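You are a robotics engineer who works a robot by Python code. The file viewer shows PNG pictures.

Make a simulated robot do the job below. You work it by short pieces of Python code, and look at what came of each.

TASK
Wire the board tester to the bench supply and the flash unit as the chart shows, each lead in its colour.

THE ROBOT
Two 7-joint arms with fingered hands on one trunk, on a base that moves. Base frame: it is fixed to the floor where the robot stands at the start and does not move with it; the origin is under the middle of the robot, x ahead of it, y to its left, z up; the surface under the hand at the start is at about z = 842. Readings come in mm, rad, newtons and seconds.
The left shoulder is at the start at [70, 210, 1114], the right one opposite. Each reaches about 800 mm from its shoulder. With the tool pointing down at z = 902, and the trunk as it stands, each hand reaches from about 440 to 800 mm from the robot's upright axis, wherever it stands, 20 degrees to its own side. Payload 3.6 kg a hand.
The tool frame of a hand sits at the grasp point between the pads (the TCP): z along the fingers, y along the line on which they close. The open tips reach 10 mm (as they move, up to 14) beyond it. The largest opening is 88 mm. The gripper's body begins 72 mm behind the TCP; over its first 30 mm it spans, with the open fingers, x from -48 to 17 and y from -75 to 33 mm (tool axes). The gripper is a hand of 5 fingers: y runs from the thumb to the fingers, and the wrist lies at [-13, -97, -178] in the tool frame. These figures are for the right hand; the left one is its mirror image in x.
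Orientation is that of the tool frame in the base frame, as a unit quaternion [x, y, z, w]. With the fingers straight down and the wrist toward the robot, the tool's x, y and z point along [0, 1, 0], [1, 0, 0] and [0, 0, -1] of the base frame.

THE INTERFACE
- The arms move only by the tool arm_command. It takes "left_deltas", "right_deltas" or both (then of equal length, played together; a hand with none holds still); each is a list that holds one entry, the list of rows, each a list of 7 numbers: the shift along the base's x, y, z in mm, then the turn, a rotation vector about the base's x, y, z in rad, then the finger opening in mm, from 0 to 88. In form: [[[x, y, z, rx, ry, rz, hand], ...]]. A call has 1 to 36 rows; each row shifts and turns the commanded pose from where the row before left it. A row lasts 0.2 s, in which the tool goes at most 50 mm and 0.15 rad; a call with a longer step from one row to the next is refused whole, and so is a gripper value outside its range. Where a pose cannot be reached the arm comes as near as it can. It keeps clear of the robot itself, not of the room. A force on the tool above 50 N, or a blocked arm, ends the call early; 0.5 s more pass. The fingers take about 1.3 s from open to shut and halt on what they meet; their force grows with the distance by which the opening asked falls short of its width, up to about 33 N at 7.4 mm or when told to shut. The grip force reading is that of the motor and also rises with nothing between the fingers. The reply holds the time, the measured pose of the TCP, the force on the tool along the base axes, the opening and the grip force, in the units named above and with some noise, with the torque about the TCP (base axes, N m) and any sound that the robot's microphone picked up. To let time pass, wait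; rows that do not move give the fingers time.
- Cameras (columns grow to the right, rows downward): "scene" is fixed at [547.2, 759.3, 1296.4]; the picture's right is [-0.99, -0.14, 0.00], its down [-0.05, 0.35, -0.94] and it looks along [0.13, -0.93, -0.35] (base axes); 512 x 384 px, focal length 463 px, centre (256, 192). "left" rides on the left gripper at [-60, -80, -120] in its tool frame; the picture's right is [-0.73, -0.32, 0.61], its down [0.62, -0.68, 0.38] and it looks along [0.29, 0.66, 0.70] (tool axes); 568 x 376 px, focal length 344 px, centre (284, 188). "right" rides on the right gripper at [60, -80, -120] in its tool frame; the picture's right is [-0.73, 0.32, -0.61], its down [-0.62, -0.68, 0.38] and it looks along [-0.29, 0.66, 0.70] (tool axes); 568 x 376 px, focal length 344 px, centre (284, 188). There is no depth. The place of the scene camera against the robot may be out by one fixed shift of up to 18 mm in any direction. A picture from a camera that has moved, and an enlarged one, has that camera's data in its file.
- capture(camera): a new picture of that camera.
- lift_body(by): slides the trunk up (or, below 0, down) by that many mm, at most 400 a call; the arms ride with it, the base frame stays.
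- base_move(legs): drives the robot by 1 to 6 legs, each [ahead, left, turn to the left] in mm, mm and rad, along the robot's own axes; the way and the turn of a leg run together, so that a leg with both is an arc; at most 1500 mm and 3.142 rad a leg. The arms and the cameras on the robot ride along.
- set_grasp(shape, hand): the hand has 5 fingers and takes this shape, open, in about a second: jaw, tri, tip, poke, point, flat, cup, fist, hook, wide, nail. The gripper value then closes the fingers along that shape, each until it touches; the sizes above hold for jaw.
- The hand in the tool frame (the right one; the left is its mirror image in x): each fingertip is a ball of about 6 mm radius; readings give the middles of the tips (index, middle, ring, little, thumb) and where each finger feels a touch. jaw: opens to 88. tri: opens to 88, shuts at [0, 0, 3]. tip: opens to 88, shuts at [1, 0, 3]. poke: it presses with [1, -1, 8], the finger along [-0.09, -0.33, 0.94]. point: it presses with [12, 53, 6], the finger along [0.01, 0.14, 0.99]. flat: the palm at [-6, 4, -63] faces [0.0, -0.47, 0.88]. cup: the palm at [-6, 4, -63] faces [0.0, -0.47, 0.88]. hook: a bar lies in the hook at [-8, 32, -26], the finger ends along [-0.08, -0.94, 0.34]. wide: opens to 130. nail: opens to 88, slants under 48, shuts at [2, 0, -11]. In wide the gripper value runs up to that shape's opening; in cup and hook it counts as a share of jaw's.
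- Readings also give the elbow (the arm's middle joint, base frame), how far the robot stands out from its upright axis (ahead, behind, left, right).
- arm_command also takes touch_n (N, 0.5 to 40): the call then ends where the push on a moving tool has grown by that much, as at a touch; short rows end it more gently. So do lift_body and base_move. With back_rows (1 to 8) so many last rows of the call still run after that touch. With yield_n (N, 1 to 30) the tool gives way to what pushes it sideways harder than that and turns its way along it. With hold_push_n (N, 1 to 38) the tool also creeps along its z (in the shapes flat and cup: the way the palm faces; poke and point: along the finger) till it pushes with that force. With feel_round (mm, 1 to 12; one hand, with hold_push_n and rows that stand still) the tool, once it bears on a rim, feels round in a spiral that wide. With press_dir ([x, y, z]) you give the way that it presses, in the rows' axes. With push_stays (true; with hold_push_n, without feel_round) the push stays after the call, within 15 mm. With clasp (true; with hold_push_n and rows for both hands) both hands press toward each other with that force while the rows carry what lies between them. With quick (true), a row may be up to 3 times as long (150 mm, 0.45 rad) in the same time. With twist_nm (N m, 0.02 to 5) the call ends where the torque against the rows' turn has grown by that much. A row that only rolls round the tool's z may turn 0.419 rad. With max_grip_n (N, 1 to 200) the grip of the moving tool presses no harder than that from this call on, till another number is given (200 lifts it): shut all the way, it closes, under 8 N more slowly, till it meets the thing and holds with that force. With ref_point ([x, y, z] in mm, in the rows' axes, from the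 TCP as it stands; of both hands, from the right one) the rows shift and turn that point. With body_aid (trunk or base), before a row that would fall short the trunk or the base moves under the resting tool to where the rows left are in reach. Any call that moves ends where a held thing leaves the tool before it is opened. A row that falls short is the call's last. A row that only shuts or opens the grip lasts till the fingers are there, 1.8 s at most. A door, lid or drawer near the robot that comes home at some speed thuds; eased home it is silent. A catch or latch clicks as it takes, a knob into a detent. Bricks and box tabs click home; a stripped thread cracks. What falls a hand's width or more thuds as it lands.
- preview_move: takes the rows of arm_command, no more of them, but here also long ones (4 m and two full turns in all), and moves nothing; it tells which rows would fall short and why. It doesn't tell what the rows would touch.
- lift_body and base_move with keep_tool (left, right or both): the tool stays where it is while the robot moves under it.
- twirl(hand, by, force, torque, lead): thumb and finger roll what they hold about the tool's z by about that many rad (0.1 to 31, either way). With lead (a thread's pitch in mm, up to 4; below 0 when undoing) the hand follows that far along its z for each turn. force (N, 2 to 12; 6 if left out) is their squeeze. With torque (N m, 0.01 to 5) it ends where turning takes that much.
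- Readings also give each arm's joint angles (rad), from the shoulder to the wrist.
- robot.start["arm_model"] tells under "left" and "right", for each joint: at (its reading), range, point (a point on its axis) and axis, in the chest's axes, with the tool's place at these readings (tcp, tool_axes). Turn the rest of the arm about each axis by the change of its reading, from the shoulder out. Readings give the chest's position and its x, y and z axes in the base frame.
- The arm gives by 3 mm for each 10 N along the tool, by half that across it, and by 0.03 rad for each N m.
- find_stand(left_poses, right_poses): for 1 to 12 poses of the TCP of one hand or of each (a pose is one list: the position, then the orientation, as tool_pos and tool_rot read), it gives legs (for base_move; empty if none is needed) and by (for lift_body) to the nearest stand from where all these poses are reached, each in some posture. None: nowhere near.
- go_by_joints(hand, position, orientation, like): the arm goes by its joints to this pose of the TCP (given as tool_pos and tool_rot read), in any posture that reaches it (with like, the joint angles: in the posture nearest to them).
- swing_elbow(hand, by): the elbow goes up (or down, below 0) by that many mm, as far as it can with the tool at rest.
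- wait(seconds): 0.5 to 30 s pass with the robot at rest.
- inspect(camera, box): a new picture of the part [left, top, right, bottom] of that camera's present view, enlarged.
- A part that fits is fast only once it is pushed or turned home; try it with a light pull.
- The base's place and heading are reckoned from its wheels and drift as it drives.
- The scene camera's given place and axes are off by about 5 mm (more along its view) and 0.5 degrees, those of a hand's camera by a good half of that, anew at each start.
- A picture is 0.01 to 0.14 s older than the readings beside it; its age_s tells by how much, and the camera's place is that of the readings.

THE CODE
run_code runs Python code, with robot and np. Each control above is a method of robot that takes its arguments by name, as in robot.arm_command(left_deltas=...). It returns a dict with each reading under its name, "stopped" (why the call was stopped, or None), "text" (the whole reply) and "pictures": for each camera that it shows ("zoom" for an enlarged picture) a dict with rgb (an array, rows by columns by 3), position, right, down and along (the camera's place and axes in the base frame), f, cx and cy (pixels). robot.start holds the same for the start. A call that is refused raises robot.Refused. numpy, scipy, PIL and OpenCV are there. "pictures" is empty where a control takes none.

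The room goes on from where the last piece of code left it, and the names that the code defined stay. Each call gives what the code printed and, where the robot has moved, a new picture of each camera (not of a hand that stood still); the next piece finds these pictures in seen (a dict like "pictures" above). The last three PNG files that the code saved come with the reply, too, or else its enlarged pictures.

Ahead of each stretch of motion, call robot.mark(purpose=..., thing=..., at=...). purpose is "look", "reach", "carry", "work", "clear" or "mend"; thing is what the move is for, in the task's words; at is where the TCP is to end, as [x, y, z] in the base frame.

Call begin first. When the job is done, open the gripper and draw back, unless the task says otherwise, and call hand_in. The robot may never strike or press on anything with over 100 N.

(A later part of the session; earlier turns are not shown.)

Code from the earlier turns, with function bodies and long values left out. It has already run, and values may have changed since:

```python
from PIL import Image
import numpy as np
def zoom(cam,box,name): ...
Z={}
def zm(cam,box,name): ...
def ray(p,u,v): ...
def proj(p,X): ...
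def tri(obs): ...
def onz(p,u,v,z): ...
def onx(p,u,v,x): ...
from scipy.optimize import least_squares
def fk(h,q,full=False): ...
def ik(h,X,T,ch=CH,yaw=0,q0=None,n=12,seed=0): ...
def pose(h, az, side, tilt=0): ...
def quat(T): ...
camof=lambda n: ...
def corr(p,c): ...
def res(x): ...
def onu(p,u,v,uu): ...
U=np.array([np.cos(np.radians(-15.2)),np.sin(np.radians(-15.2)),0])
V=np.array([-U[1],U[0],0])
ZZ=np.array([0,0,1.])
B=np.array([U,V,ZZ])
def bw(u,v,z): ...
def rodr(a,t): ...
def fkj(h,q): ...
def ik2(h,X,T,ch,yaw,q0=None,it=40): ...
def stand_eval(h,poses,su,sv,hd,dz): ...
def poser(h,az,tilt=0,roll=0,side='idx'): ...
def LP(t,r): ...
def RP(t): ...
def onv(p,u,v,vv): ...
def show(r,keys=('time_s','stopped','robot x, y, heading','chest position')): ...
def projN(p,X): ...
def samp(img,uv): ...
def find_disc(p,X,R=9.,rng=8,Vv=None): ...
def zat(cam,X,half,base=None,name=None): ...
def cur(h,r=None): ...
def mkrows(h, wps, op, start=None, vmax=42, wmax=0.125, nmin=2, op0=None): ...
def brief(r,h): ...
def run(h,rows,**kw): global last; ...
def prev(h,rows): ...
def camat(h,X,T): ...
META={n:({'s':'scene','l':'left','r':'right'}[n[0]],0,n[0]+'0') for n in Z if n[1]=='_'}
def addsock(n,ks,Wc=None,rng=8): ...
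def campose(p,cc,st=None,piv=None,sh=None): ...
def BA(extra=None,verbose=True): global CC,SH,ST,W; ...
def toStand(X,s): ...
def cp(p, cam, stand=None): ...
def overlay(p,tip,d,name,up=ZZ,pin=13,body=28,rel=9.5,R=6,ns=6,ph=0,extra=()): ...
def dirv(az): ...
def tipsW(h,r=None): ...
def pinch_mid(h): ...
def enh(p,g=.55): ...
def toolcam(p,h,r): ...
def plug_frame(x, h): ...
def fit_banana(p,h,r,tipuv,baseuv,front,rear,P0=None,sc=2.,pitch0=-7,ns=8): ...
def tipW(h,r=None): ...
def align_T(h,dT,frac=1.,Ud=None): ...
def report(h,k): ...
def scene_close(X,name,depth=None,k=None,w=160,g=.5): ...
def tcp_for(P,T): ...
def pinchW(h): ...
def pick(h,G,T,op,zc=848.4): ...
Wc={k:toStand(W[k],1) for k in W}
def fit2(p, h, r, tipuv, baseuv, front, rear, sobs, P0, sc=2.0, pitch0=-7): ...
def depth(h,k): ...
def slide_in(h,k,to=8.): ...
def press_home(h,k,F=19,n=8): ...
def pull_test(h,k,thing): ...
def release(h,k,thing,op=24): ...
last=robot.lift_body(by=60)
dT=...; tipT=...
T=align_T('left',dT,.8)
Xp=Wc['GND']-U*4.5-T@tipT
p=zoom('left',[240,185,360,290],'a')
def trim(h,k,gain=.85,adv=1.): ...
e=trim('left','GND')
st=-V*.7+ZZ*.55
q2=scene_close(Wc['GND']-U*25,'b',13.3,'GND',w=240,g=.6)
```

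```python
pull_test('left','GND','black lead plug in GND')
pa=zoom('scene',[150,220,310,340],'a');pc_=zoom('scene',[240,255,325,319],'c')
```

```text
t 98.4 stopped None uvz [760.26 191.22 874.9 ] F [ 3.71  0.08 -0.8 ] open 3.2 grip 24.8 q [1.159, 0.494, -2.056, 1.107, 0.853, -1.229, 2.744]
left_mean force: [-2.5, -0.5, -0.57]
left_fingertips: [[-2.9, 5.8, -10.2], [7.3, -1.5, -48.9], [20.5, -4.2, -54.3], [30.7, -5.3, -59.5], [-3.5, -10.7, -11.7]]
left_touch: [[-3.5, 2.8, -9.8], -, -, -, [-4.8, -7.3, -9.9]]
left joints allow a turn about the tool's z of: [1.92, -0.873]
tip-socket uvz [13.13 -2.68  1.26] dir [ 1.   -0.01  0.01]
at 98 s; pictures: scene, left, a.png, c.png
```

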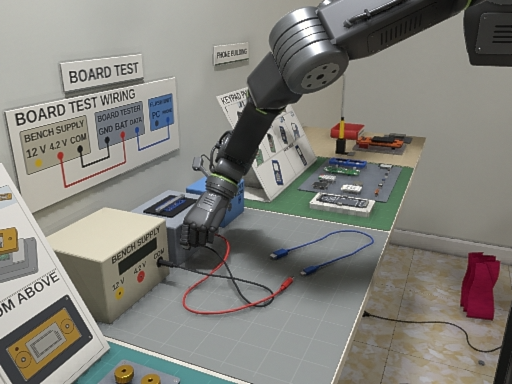

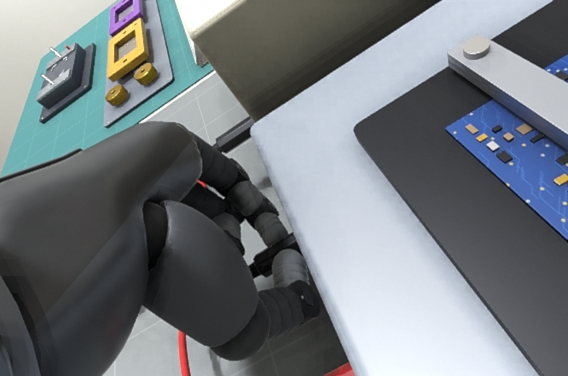

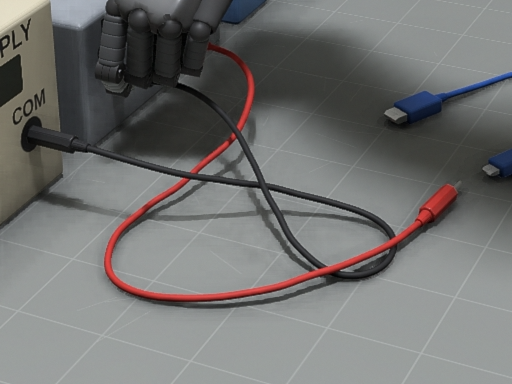

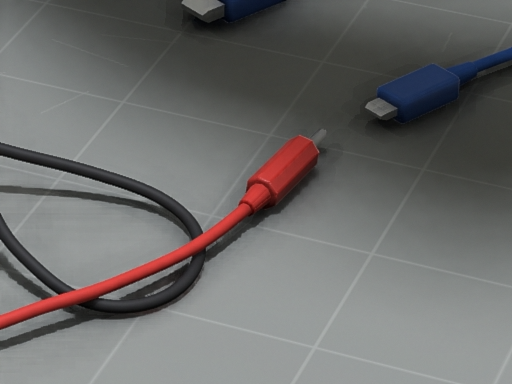

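```python
s2=cp(pc_,'scene',1);tip=onz(s2,325,131,846.8);tail=onz(s2,246,207,847.8);d=tip-tail;az=np.degrees(np.arctan2(d[1],d[0]));print(B@tip,B@tail,np.linalg.norm(d),az)
G=tip-dirv(az)*30.5;G[2]=848;T=poser('left',az,8)
run('left',release('left','GND','black lead plug in GND'),max_grip_n=5)
robot.mark(purpose='reach',thing='red lead, free plug',at=tcp_for(G,T).tolist())
T1=poser('left',-55,10)
rows=mkrows('left',[(tcp_for(bw(670,200,925),T1),T1),(tcp_for(G+ZZ*45+U*8,T),poser('left',az+6,8)),(tcp_for(G+ZZ*21,T),T)],21,vmax=30)
pv=robot.preview_move(left_deltas=[rows+[[0,0,-22,0,0,0,21]]])['text'];print(len(rows),pv)
if pv.startswith('every'):
    run('left',rows);print(B@(pinchW('left')-G))
    p=zoom('left',[215,165,375,305],'a');overlay(enh(cp(p,'left'),.8),tip,dirv(az),'a',R=5.4,ns=8,ph=np.pi/8,pin=13.3)
    q=scene_close(Wc['GND']-U*20,'b',13.3,'GND',w=240,g=.7)
    ps=zoom('scene',[240,255,325,319],'c')
```

```text
[560.04 170.39 846.8 ] [566.58 221.12 847.8 ] 51.15611923331379 -112.54846000546287
t 99.8 stopped None uvz [746.63 193.32 903.3 ] F [ 0.04  0.22 -0.2 ] open 23.6 grip 0.0 q [1.22, 0.583, -2.047, 1.29, 0.836, -1.311, 2.779]
left_fingertips: [[-2.0, 17.7, -10.4], [6.6, -3.1, -41.0], [21.9, -4.9, -48.2], [29.5, -7.5, -54.4], [-1.9, -19.2, -11.1]]
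left joints allow a turn about the tool's z of: [2.094, -0.698]
16 every row is in reach
left fingertips at the last pose, as now bent (base frame): [[614.0, 39.0, 845.0], [600.0, 59.0, 874.0], [604.0, 73.0, 880.0], [606.0, 83.0, 885.0], [580.0, 53.0, 846.0]]
t 104.5 stopped None uvz [565.63 200.83 858.8 ] F [ 0.32 -0.43 -0.1 ] open 21.8 grip 0.2 q [0.913, 1.208, -2.059, 1.77, -0.541, -0.419, 2.183]
left_fingertips: [[-1.8, 17.4, -10.3], [7.5, -2.8, -39.6], [21.5, -5.9, -46.9], [30.1, -7.3, -51.4], [-1.9, -17.5, -12.0]]
left joints allow a turn about the tool's z of: [0.175, -2.094]
[ 1.33 -0.39 22.3 ]
at 105 s; pictures: scene, left, a.png, b.png, c.png
```

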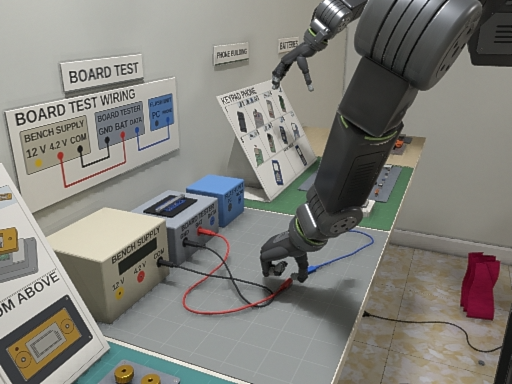

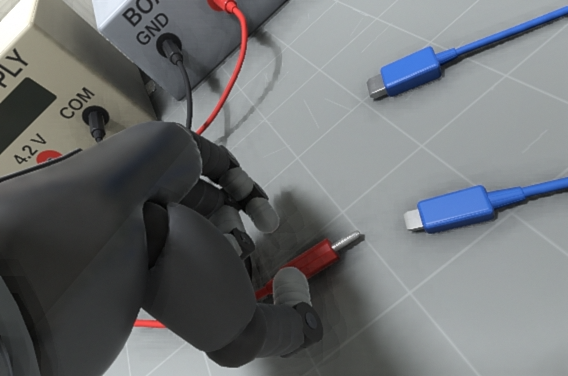

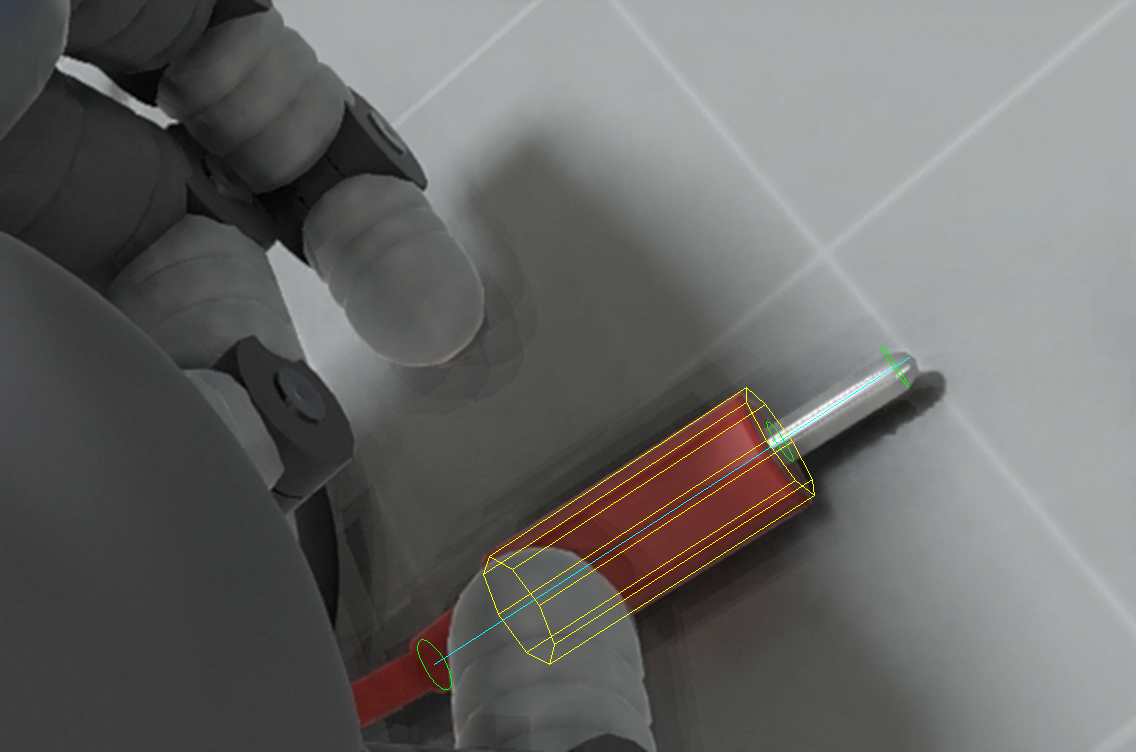

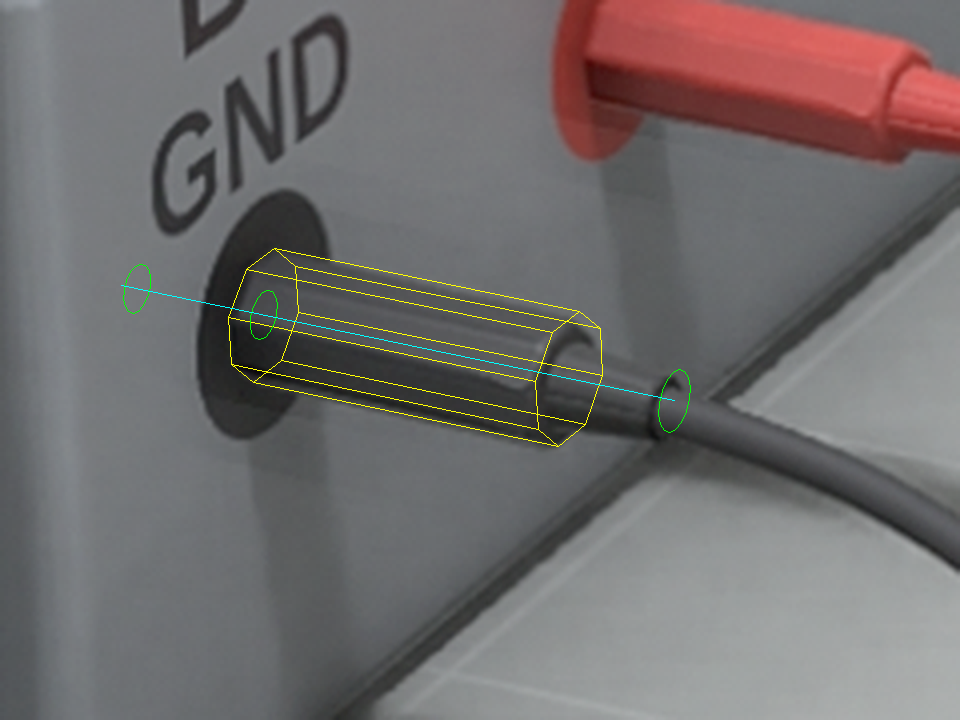

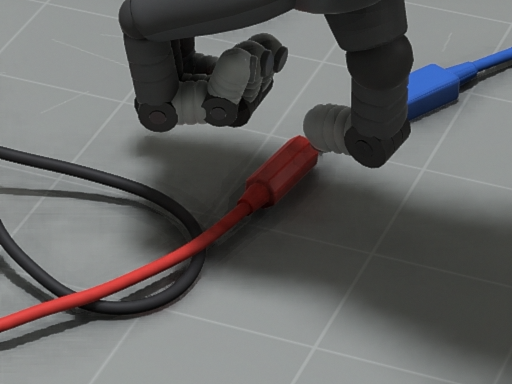

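```python
pA=zoom('left',[355,35,465,108],'a');pC=zoom('left',[395,165,535,258],'b');cA=cp(pA,'left');cC=cp(pC,'left')
ok=pick('left',G,T,21)
t=last.get('left_touch')
if ok and t and t[0] and t[4]:
    robot.mark(purpose='carry',thing='red lead plug to 4.2 V',at=(Wc['4.2']-U*18-ZZ*11).tolist())
    run('left',[[0,0,5,0,0,0,0],[0,0,8,0,0,0,0],[0,0,8,0,0,0,0]])
p=zoom('left',[240,185,360,290],'c')
```

```text
t 105.7 stopped None uvz [563.92 201.4  838.4 ] F [0.04 0.22 0.2 ] open 21.8 grip 0.1 q [0.831, 1.162, -2.007, 1.695, -0.625, -0.414, 2.26]
left_fingertips: [[-1.8, 17.4, -10.3], [7.5, -2.8, -39.6], [21.5, -5.9, -46.9], [30.1, -7.3, -51.4], [-1.9, -17.5, -12.0]]
left joints allow a turn about the tool's z of: [0.175, -2.269]
  off [-0.41  0.18  1.89]
t 106.7 stopped None uvz [563.16 200.78 837.  ] F [ 0.05 -0.19  4.4 ] open 22.1 grip 0.1 q [0.826, 1.159, -2.004, 1.688, -0.63, -0.414, 2.267]
left_mean force: [0.29, 0.4, 1.61]
left_fingertips: [[-1.9, 16.5, -11.4], [7.5, -2.8, -39.6], [21.5, -5.9, -46.9], [30.1, -7.3, -51.4], [-1.9, -17.5, -12.0]]
left_touch: [[-2.4, 15.5, -5.0], -, -, -, [2.1, -14.5, -5.6]]
left joints allow a turn about the tool's z of: [0.175, -2.269]
  off [-1.18 -0.44  0.49]
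t 108.0 stopped None uvz [563.06 200.75 836.5 ] F [-0.41 -0.01  1.1 ] open 8.6 grip 4.4 q [0.826, 1.157, -2.004, 1.688, -0.628, -0.414, 2.265]
left_mean force: [0.19, 0.17, 2.58]
left_fingertips: [[-2.8, 7.8, -11.6], [7.3, -3.7, -42.2], [21.2, -6.1, -49.2], [30.2, -7.5, -52.4], [-2.8, -12.1, -11.9]]
left_touch: [[-3.4, 4.8, -10.5], -, -, -, [-2.3, -7.1, -11.5]]
left joints allow a turn about the tool's z of: [0.175, -2.269]
t 109.2 stopped None uvz [564.43 200.29 856.  ] F [-0.03  0.1   0.  ] open 6.4 grip 4.8 q [0.888, 1.208, -2.033, 1.766, -0.541, -0.417, 2.175]
left_fingertips: [[-2.7, 7.0, -10.2], [7.0, -2.0, -48.0], [21.2, -3.7, -54.2], [30.9, -5.0, -58.8], [-2.8, -12.1, -11.9]]
left_touch: [[-2.7, 3.1, -10.9], -, -, -, [-1.9, -6.9, -11.9]]
left joints allow a turn about the tool's z of: [0.175, -2.094]
at 109 s; pictures: scene, left, a.png, b.png, c.png
```

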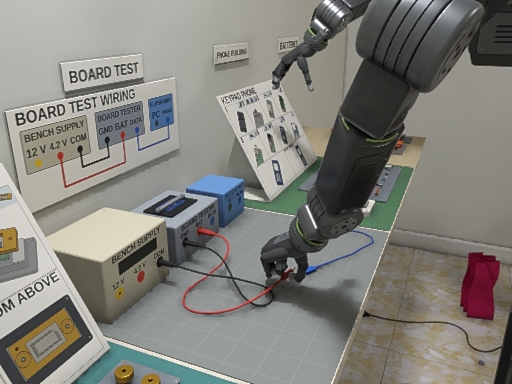

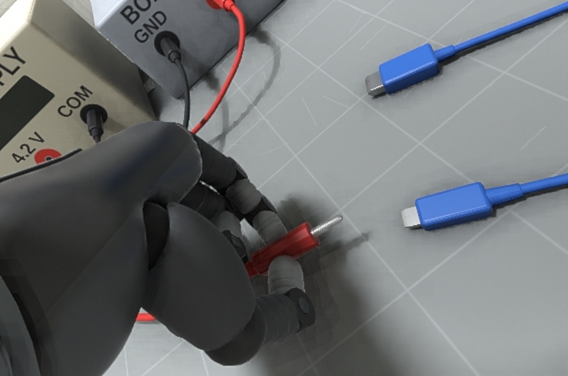

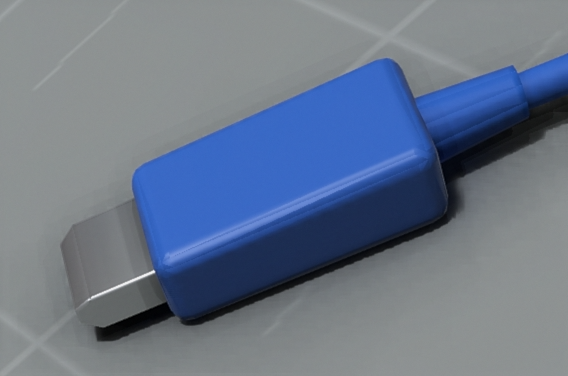

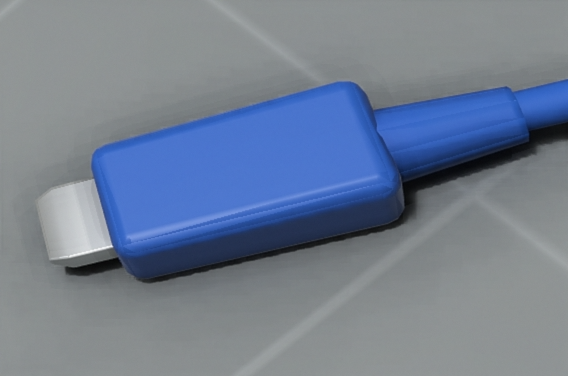

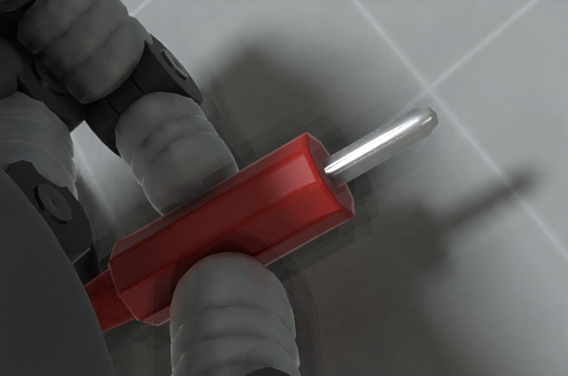

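```python
dT=np.array([-np.cos(np.radians(8)),0,np.sin(np.radians(8))]);tipT=np.array([-2.4,-2,-10.6])+30.5*dT
T=poser('left',-15.2+1,8);Xp=Wc['4.2']-U*22-T@tipT
T1=poser('left',-88,8);T2=poser('left',-42,8)
rows=mkrows('left',[(tcp_for(bw(597,232,900),T1),T1),(tcp_for(bw(672,310,905),T2),T2),(Xp,T)],0,vmax=28)
pv=robot.preview_move(left_deltas=[rows+[[*(U*40),0,0,0,0]]])['text'];print(len(rows),pv)
if pv.startswith('every row'):
    run('left',rows+[[0,0,0,0,0,0,0]],max_grip_n=18);report('left','4.2')
    p=zoom('left',[240,185,360,290],'a');Image.fromarray(enh(p,.7)['rgb']).resize((1136,752),Image.LANCZOS).save('a.png')
    q2=scene_close(Wc['4.2']-U*38,'b',None,'4.2',w=280,g=.7)
    Z['l9']=zoom('left',[300,100,520,330],'c');META['l9']=('left',1,'l9')
```

```text
16 every row is in reach
left fingertips at the last pose, as now bent (base frame): [[826.0, 127.0, 884.0], [809.0, 122.0, 920.0], [794.0, 124.0, 924.0], [784.0, 125.0, 926.0], [820.0, 109.0, 885.0]]
t 113.1 stopped None uvz [720.61 331.43 874.5 ] F [-0.29 -0.08  0.3 ] open 5.3 grip 18.4 q [1.018, 0.796, -1.798, 1.1, 0.756, -1.131, 2.433]
left_fingertips: [[-3.2, 6.0, -10.5], [7.0, -2.8, -49.2], [20.6, -3.4, -53.7], [30.9, -4.7, -59.2], [-2.4, -9.2, -11.6]]
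left_touch: [[-2.9, 4.4, -11.5], -, -, -, [-2.0, -6.6, -11.9]]
left joints allow a turn about the tool's z of: [2.443, -0.698]
tip-socket uvz [-24.87  -0.45   1.66] dir [ 1.    0.02 -0.  ]
at 113 s; pictures: scene, left, a.png, b.png, c.png
```

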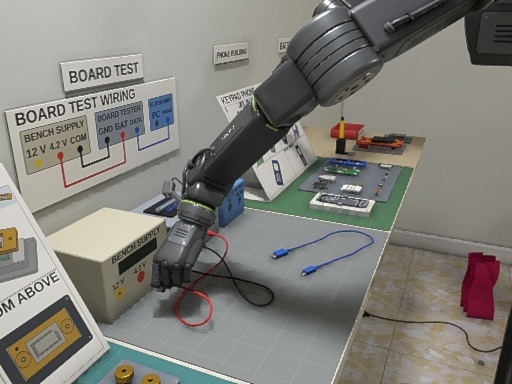

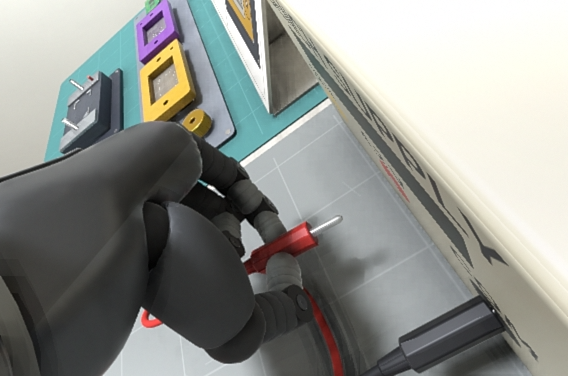

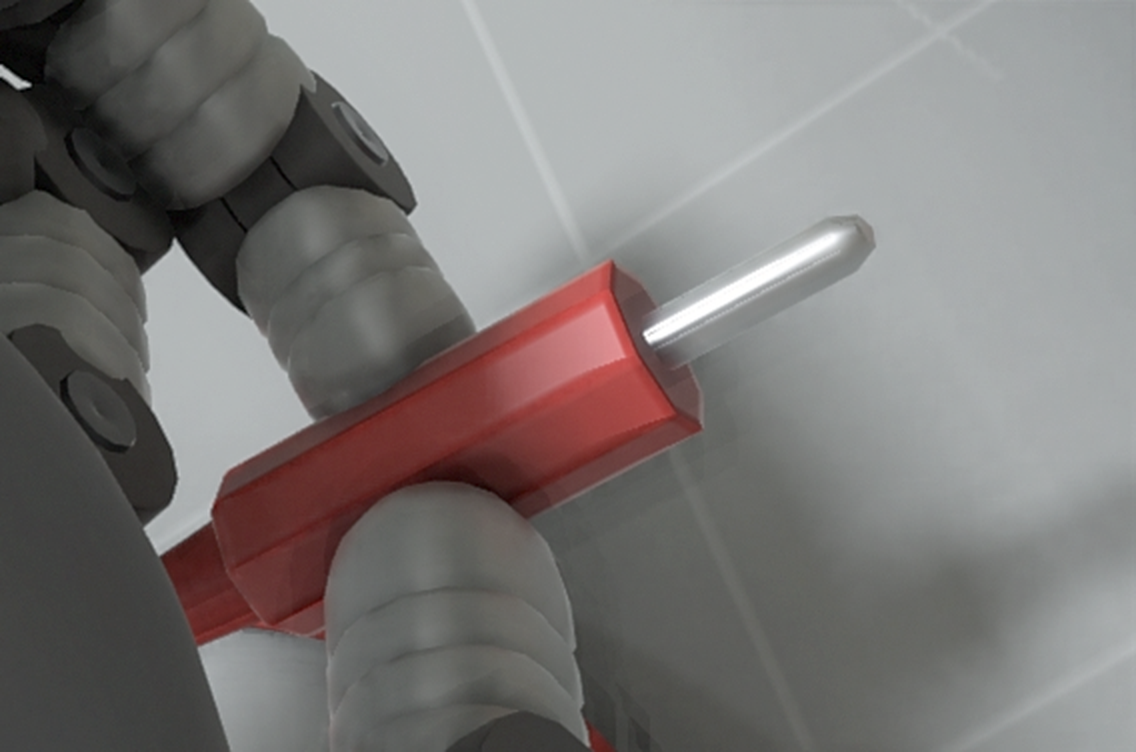

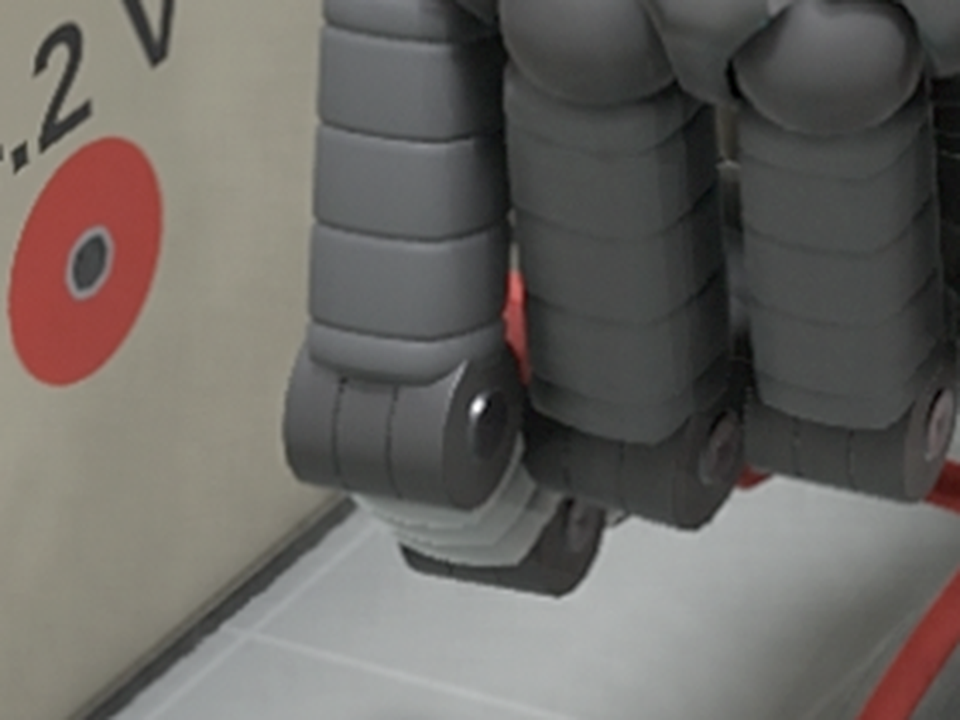

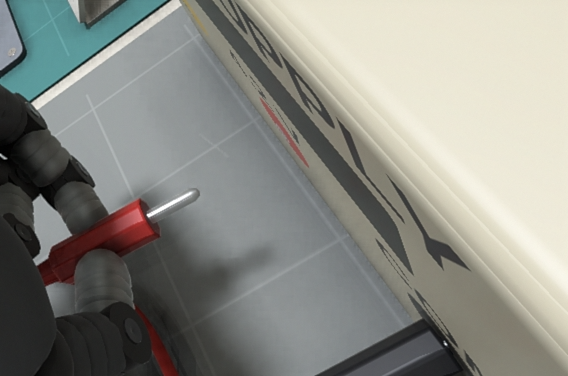

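```python
tipT,dT=fit2(p,'left',last,(866,228),(660,342),[(608,291),(628,357),(672,414),(698,430)],[(213,505),(229,572),(270,624),None],[],np.array([-2.4,-1.3,-11.0]),pitch0=-8)
report('left','4.2');print(np.degrees(B@(cur('left')[1]@dT)))
overlay(enh(q2,.7),tipW('left'),cur('left')[1]@dT,'b',R=5.4,ns=8,ph=np.pi/8,pin=13.3)
overlay(enh(cp(p,'left'),.7),tipW('left'),cur('left')[1]@dT,'a',R=5.4,ns=8,ph=np.pi/8,pin=13.3)
print(proj(cp(Z['l9'],'left'),Wc['4.2']))
```

```text
cost 2.7 P [ -2.42   0.07 -11.24] s 30.1 pitch,yaw,roll [-7.69 -6.03 75.14] hand off [0. 0. 0.] tip [-32.07  -3.06  -7.21]
tip-socket uvz [-25.5   -1.52   2.45] dir [ 1.   -0.08  0.  ]
[57.09 -4.84  0.08]
[289.43 133.09]
at 113 s; pictures: b.png, a.png
```

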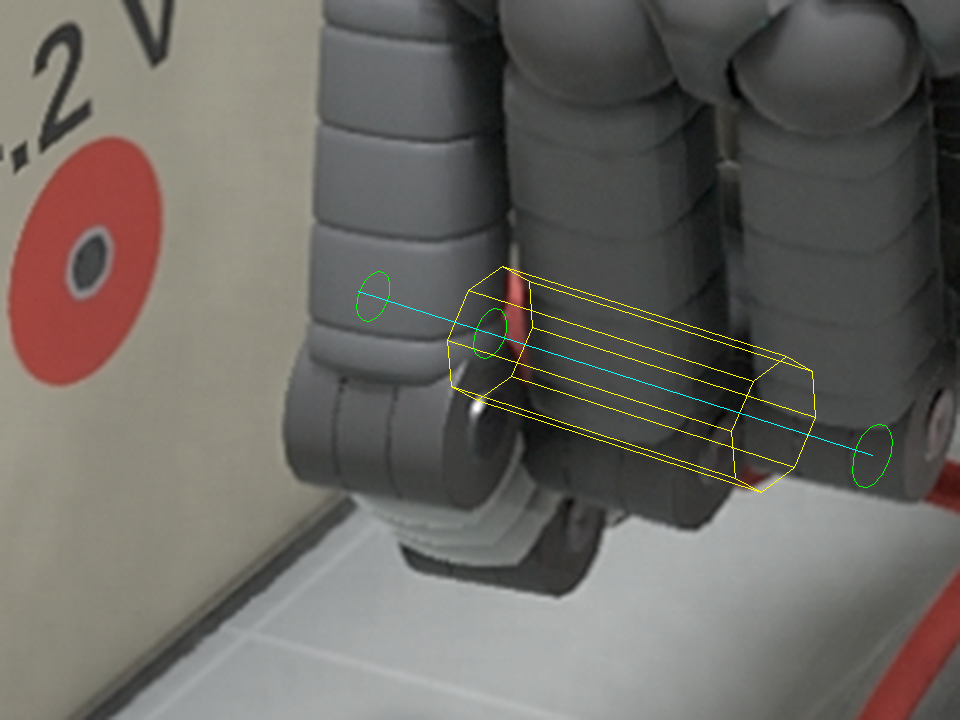

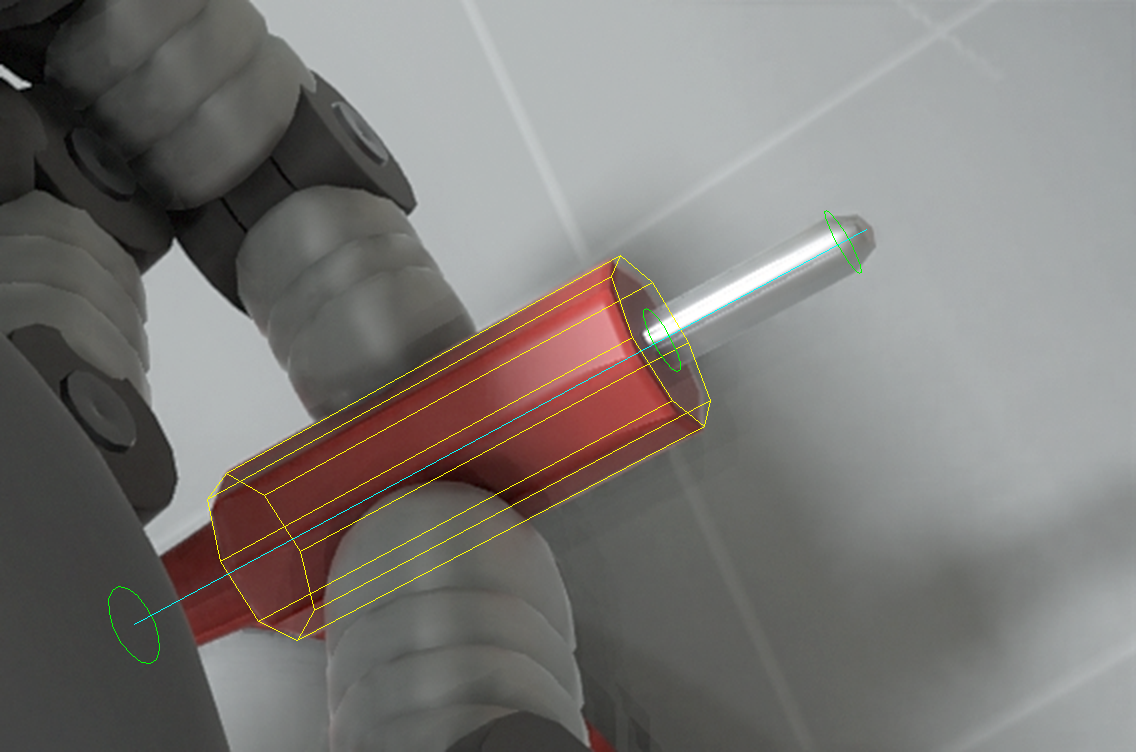

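```python
robot.mark(purpose='work',thing='red lead plug into 4.2 V',at=(Wc['4.2']+U*13.3-cur('left')[1]@tipT).tolist())
err=cur('left')[0]-Xp
T=align_T('left',dT,.9);Xp=Wc['4.2']-U*5.5-T@tipT+err*.6
run('left',mkrows('left',[(Xp,T)],0,vmax=7,nmin=3));report('left','4.2')
q2=scene_close(Wc['4.2']-U*25,'b',depth('left','4.2'),'4.2',w=280,g=.7)
p=zoom('left',[240,185,360,290],'a');overlay(enh(cp(p,'left'),.7),Wc['4.2']+U*depth('left','4.2'),U,'a',R=5.4,ns=8,ph=np.pi/8,pin=13.3)
```

```text
t 114.6 stopped None uvz [740.79 331.53 872.8 ] F [ 0.15  0.97 -0.7 ] open 5.3 grip 18.5 q [1.011, 0.696, -1.761, 0.923, 0.819, -1.145, 2.393]
left_fingertips: [[-3.2, 6.0, -10.5], [7.0, -2.8, -49.2], [21.3, -3.4, -54.2], [30.9, -4.7, -59.2], [-3.4, -9.9, -11.7]]
left_touch: [[-2.4, 3.8, -10.8], -, -, -, [-3.7, -7.7, -12.1]]
left joints allow a turn about the tool's z of: [2.443, -0.524]
tip-socket uvz [-5.23  0.96  0.76] dir [ 1.   -0.01  0.  ]
at 115 s; pictures: scene, left, b.png, a.png
```

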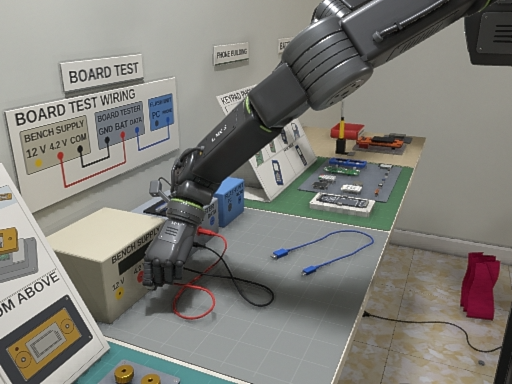

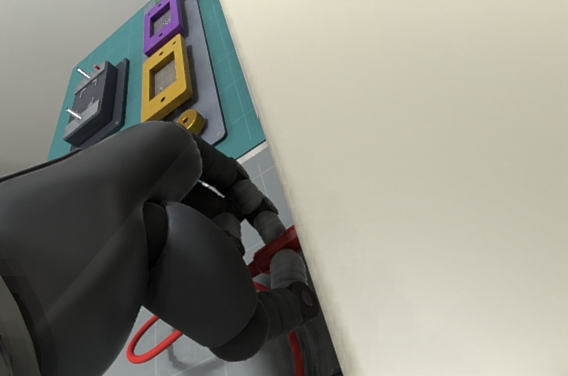

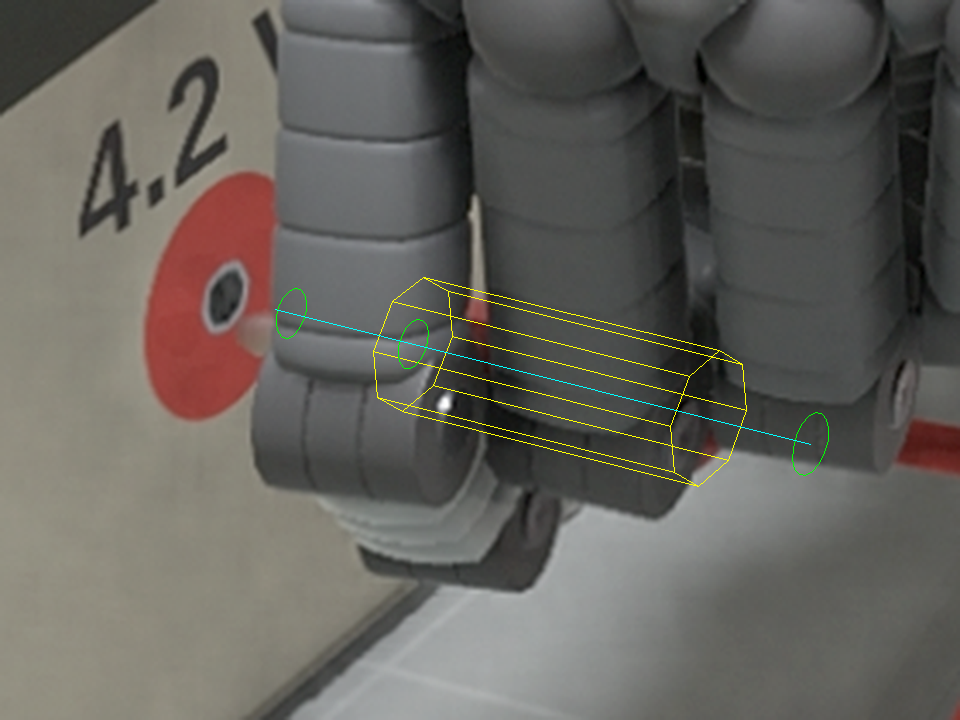

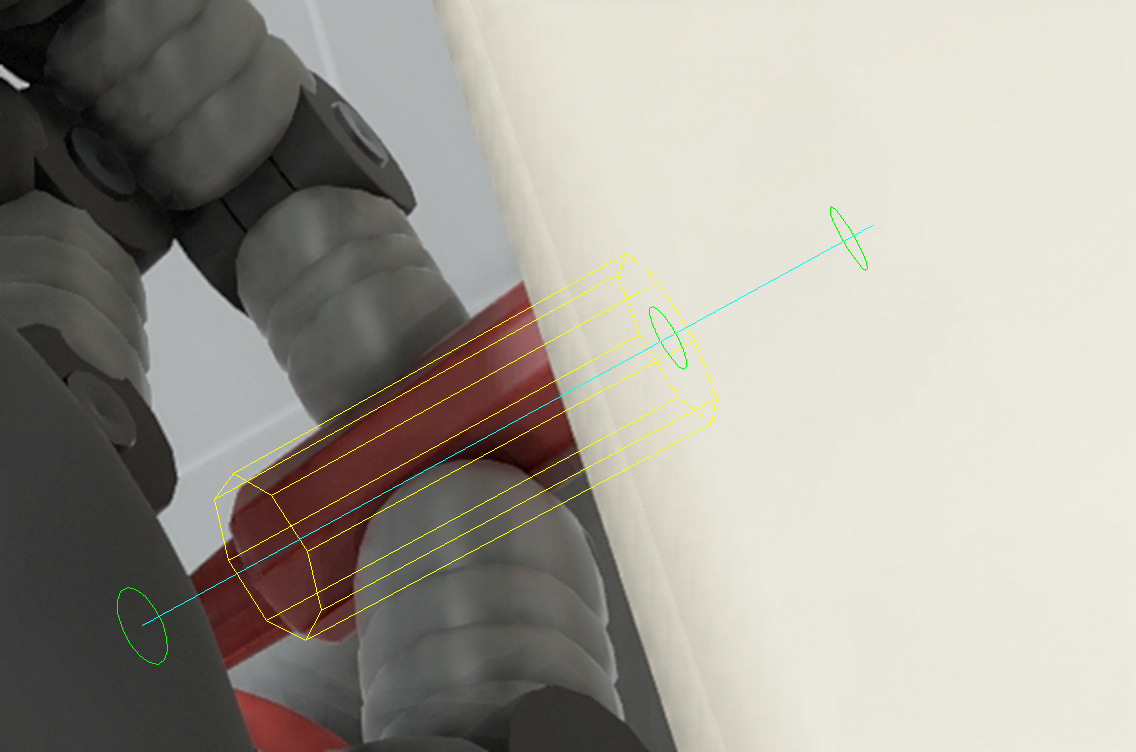

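```python
def fit3(p,h,r,edges,rearc,sobs,P0,pitch0,sc=2.):
    c=toolcam(p,h,r);Xh,Tm=cur(h,r)
    def res(x):
        tip,d,a,b=plug_frame(np.r_[x[:6],0],h);o=[]
        n=np.cross(tip-c['position'],d);n/=np.linalg.norm(n)
        for uv,sg in edges:
            o0,dr=ray(c,*(np.array(uv)/sc));m=np.cross(dr,d);m/=np.linalg.norm(m)
            o.append([(abs((tip-o0)@m)-5.25)/.25])
        o.append((proj(c,tip-d*41)-np.array(rearc)/sc)/5)
        for cam,s,uv,sg in sobs:o.append((proj(cam,Xh+x[6:9]+Tm@(tip-d*s))-np.array(uv))/sg)
        o+=[(x[:3]-P0)/[.3,1,.8],[(x[4]-np.radians(pitch0))/.08,x[5]/.15],x[6:9]/.6]
        return np.concatenate(o)
    s=least_squares(res,np.r_[P0,30,np.radians(pitch0),0,0,0,0]);x=s.x;tip,d,a,b=plug_frame(np.r_[x[:6],0],h)
    print('cost',round(s.cost,1),'P',x[:3],'s',round(x[3],1),'pitch,yaw',np.degrees(x[4:6]),'hand off',B@x[6:9],'tip',tip)
    return tip+Tm.T@x[6:9],d
tipT,dT=fit3(p,'left',last,[((243,483),1),((524,281),1),((352,634),1),((576,448),1)],(289,563),[(q2,0,(119,165),1.5)],np.array([-3.0,-1.3,-11.2]),-8)
report('left','4.2');print(np.degrees(B@(cur('left')[1]@dT)))
overlay(enh(q2,.7),tipW('left'),cur('left')[1]@dT,'b',R=5.4,ns=8,ph=np.pi/8,pin=13.3)
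overlay(enh(cp(p,'left'),.7),tipW('left'),cur('left')[1]@dT,'a',R=5.4,ns=8,ph=np.pi/8,pin=13.3)
```

```text
cost 5.9 P [ -2.99  -0.84 -11.03] s 30.1 pitch,yaw [-7.37  3.44] hand off [-0.26 -0.19 -0.04] tip [-32.8    0.95  -7.16]
tip-socket uvz [-5.16  4.83  0.76] dir [0.99 0.16 0.01]
[56.58  9.03  0.44]
at 115 s; pictures: b.png, a.png
```

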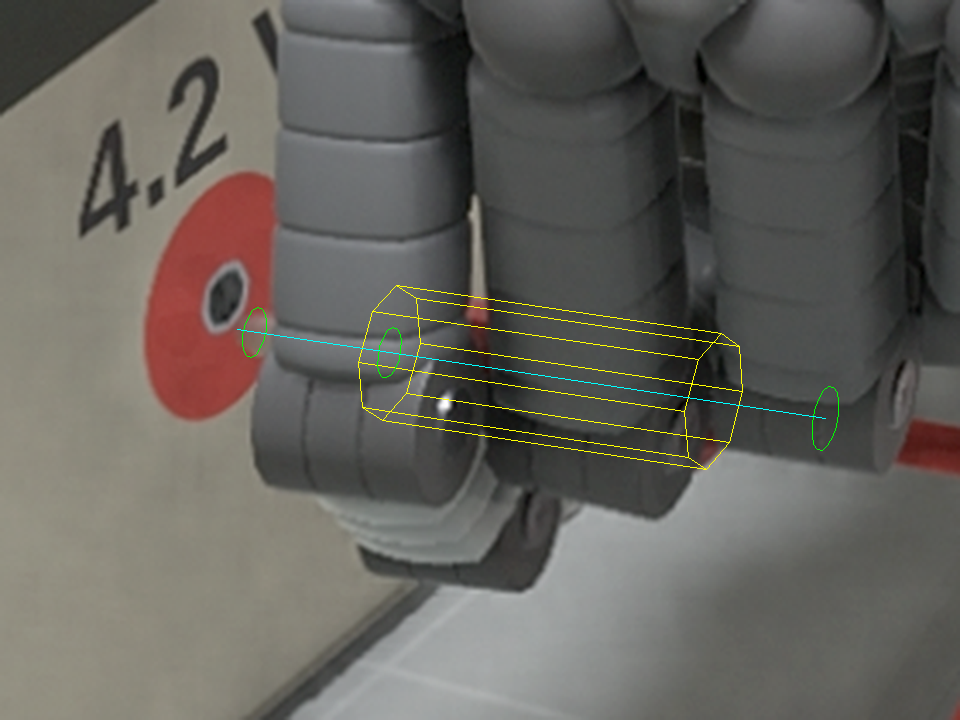

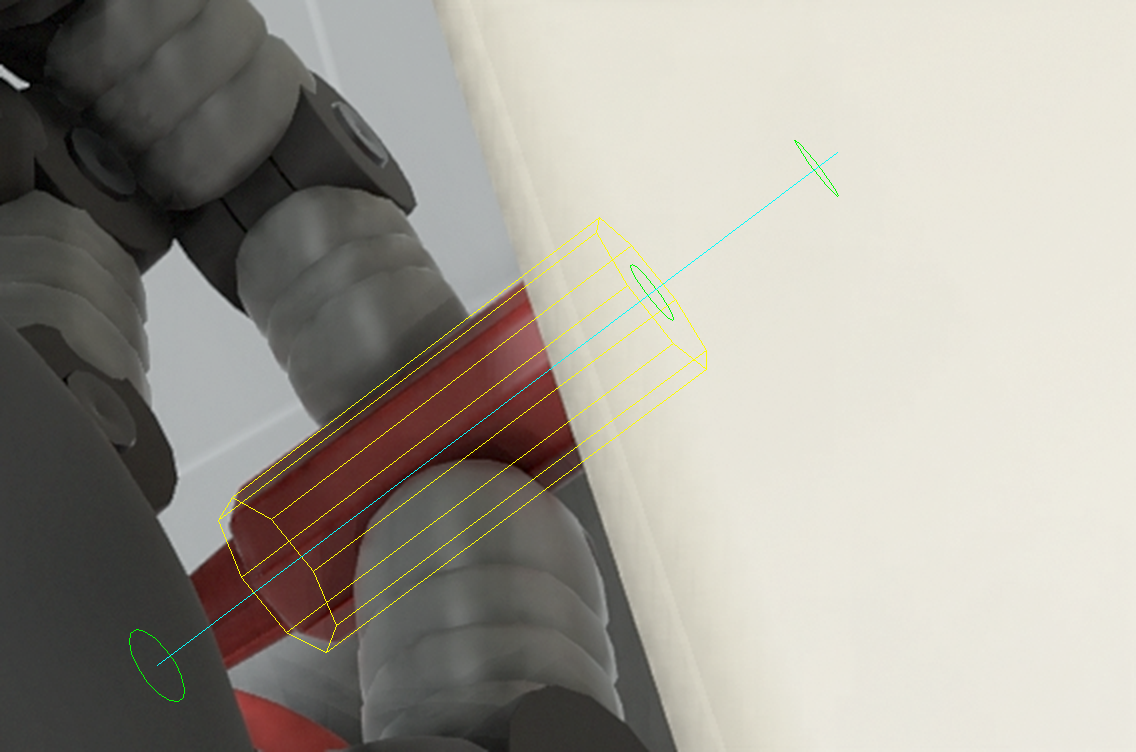

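```python
T=align_T('left',dT,.85);Xp=Wc['4.2']-U*4.5-T@tipT
run('left',mkrows('left',[(Xp,T)],0,vmax=7,wmax=.06,nmin=3));report('left','4.2')
q2=scene_close(Wc['4.2']-U*25,'b',depth('left','4.2'),'4.2',w=280,g=.7)
p=zoom('left',[240,185,360,290],'a');overlay(enh(cp(p,'left'),.7),Wc['4.2']+U*depth('left','4.2'),U,'a',R=5.4,ns=8,ph=np.pi/8,pin=13.3)
```

```text
t 115.7 stopped None uvz [741.27 330.52 870.6 ] F [-0.04 -0.22  0.5 ] open 5.1 grip 17.8 q [1.011, 0.731, -1.78, 0.979, 0.763, -1.084, 2.342]
left_fingertips: [[-3.2, 6.0, -10.5], [7.0, -2.8, -49.2], [21.3, -3.4, -54.2], [30.9, -4.7, -59.2], [-2.0, -9.9, -11.6]]
left_touch: [[-3.6, 3.9, -10.8], -, -, -, [-2.9, -6.6, -12.5]]
left joints allow a turn about the tool's z of: [2.269, -0.524]
tip-socket uvz [-4.35 -0.22 -1.66] dir [1.   0.03 0.  ]
at 116 s; pictures: scene, left, b.png, a.png
```

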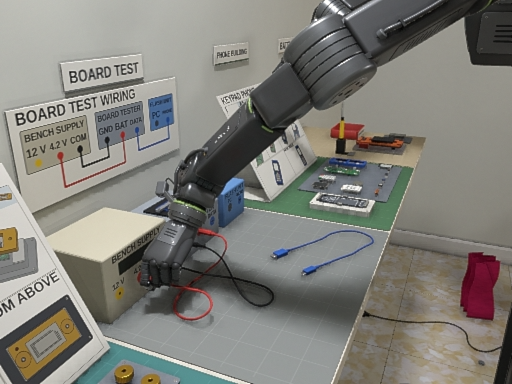

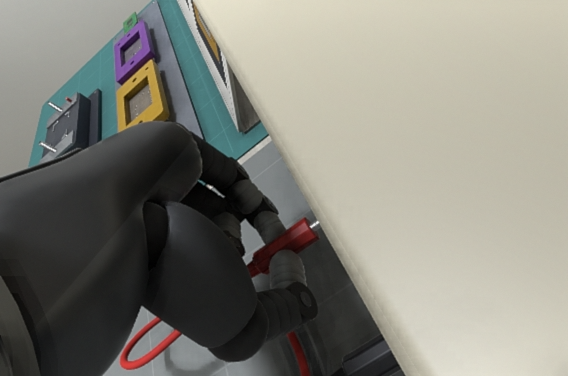

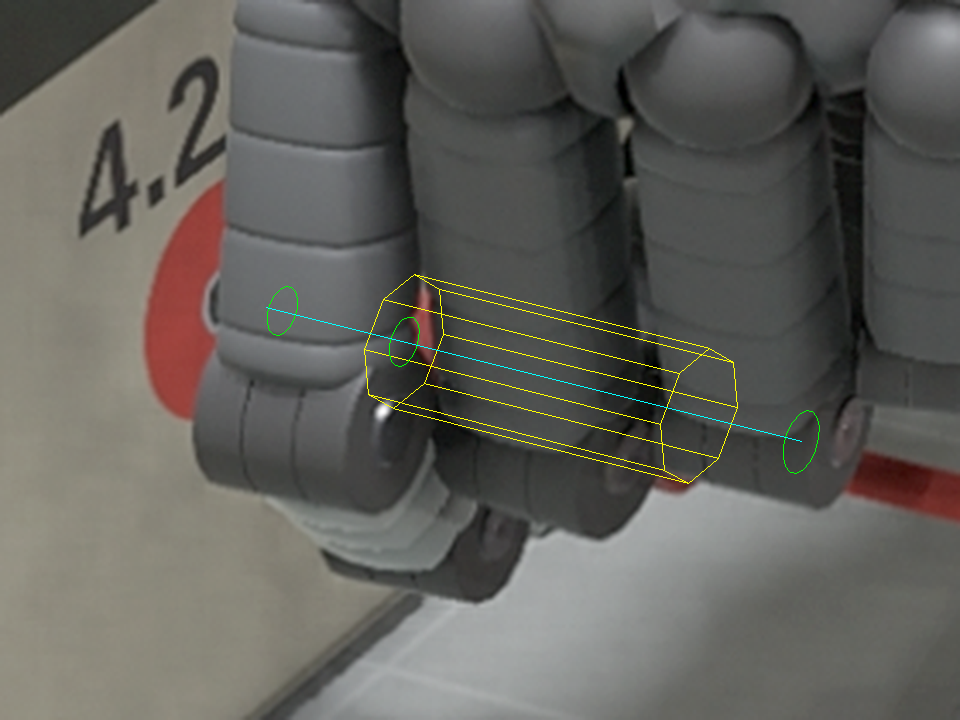

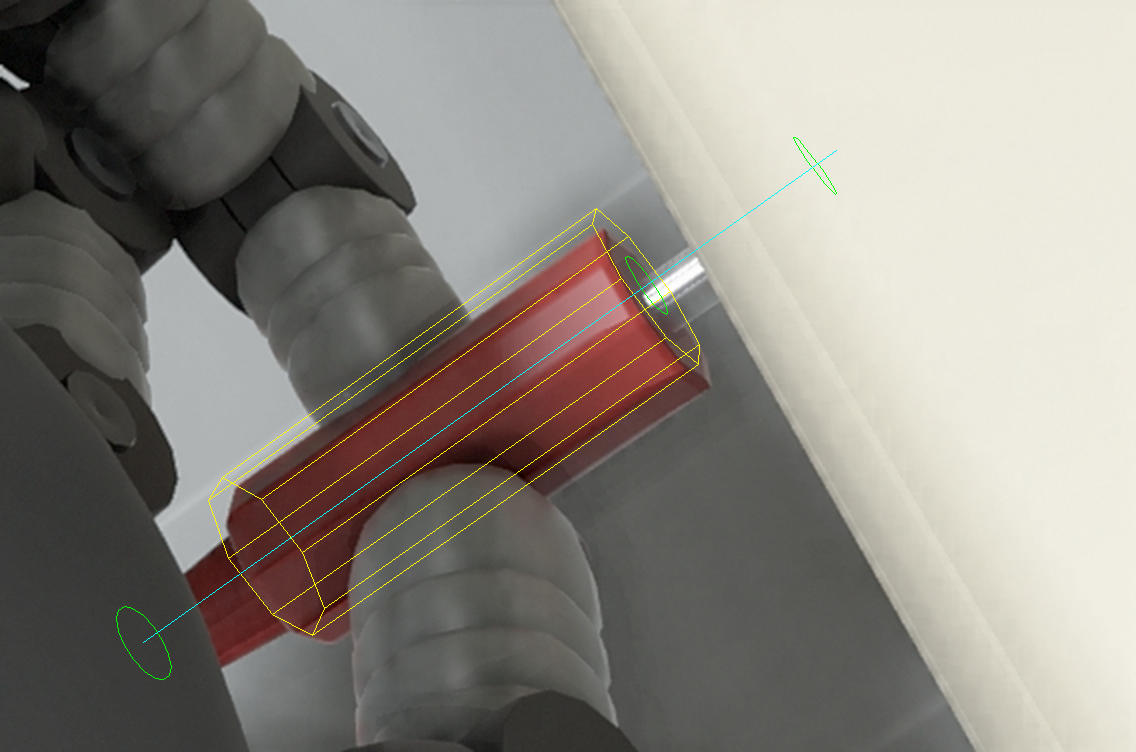

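```python
tipT=tipT+cur('left')[1].T@(-V*.3)
e=trim('left','4.2',gain=.75)
if e<1.1:
    slide_in('left','4.2')
    if depth('left','4.2')>3: print(press_home('left','4.2',n=10))
q2=scene_close(Wc['4.2']-U*25,'b',min(13.3,depth('left','4.2')),'4.2',w=280,g=.7)
```

```text
t 116.3 stopped None uvz [741.34 331.05 870.6 ] F [ 0.22 -0.04  0.2 ] open 5.1 grip 18.1 q [1.012, 0.733, -1.778, 0.981, 0.763, -1.084, 2.339]
left_fingertips: [[-3.2, 6.0, -10.5], [7.0, -2.8, -49.2], [21.3, -3.4, -54.2], [30.9, -4.7, -59.2], [-2.0, -9.9, -11.6]]
left_touch: [[-3.3, 4.9, -10.7], -, -, -, [-3.4, -6.8, -12.1]]
left joints allow a turn about the tool's z of: [2.269, -0.524]
tip-socket uvz [-4.29 -0.04 -1.66] dir [1.   0.03 0.  ]
at 116 s; pictures: scene, b.png
```

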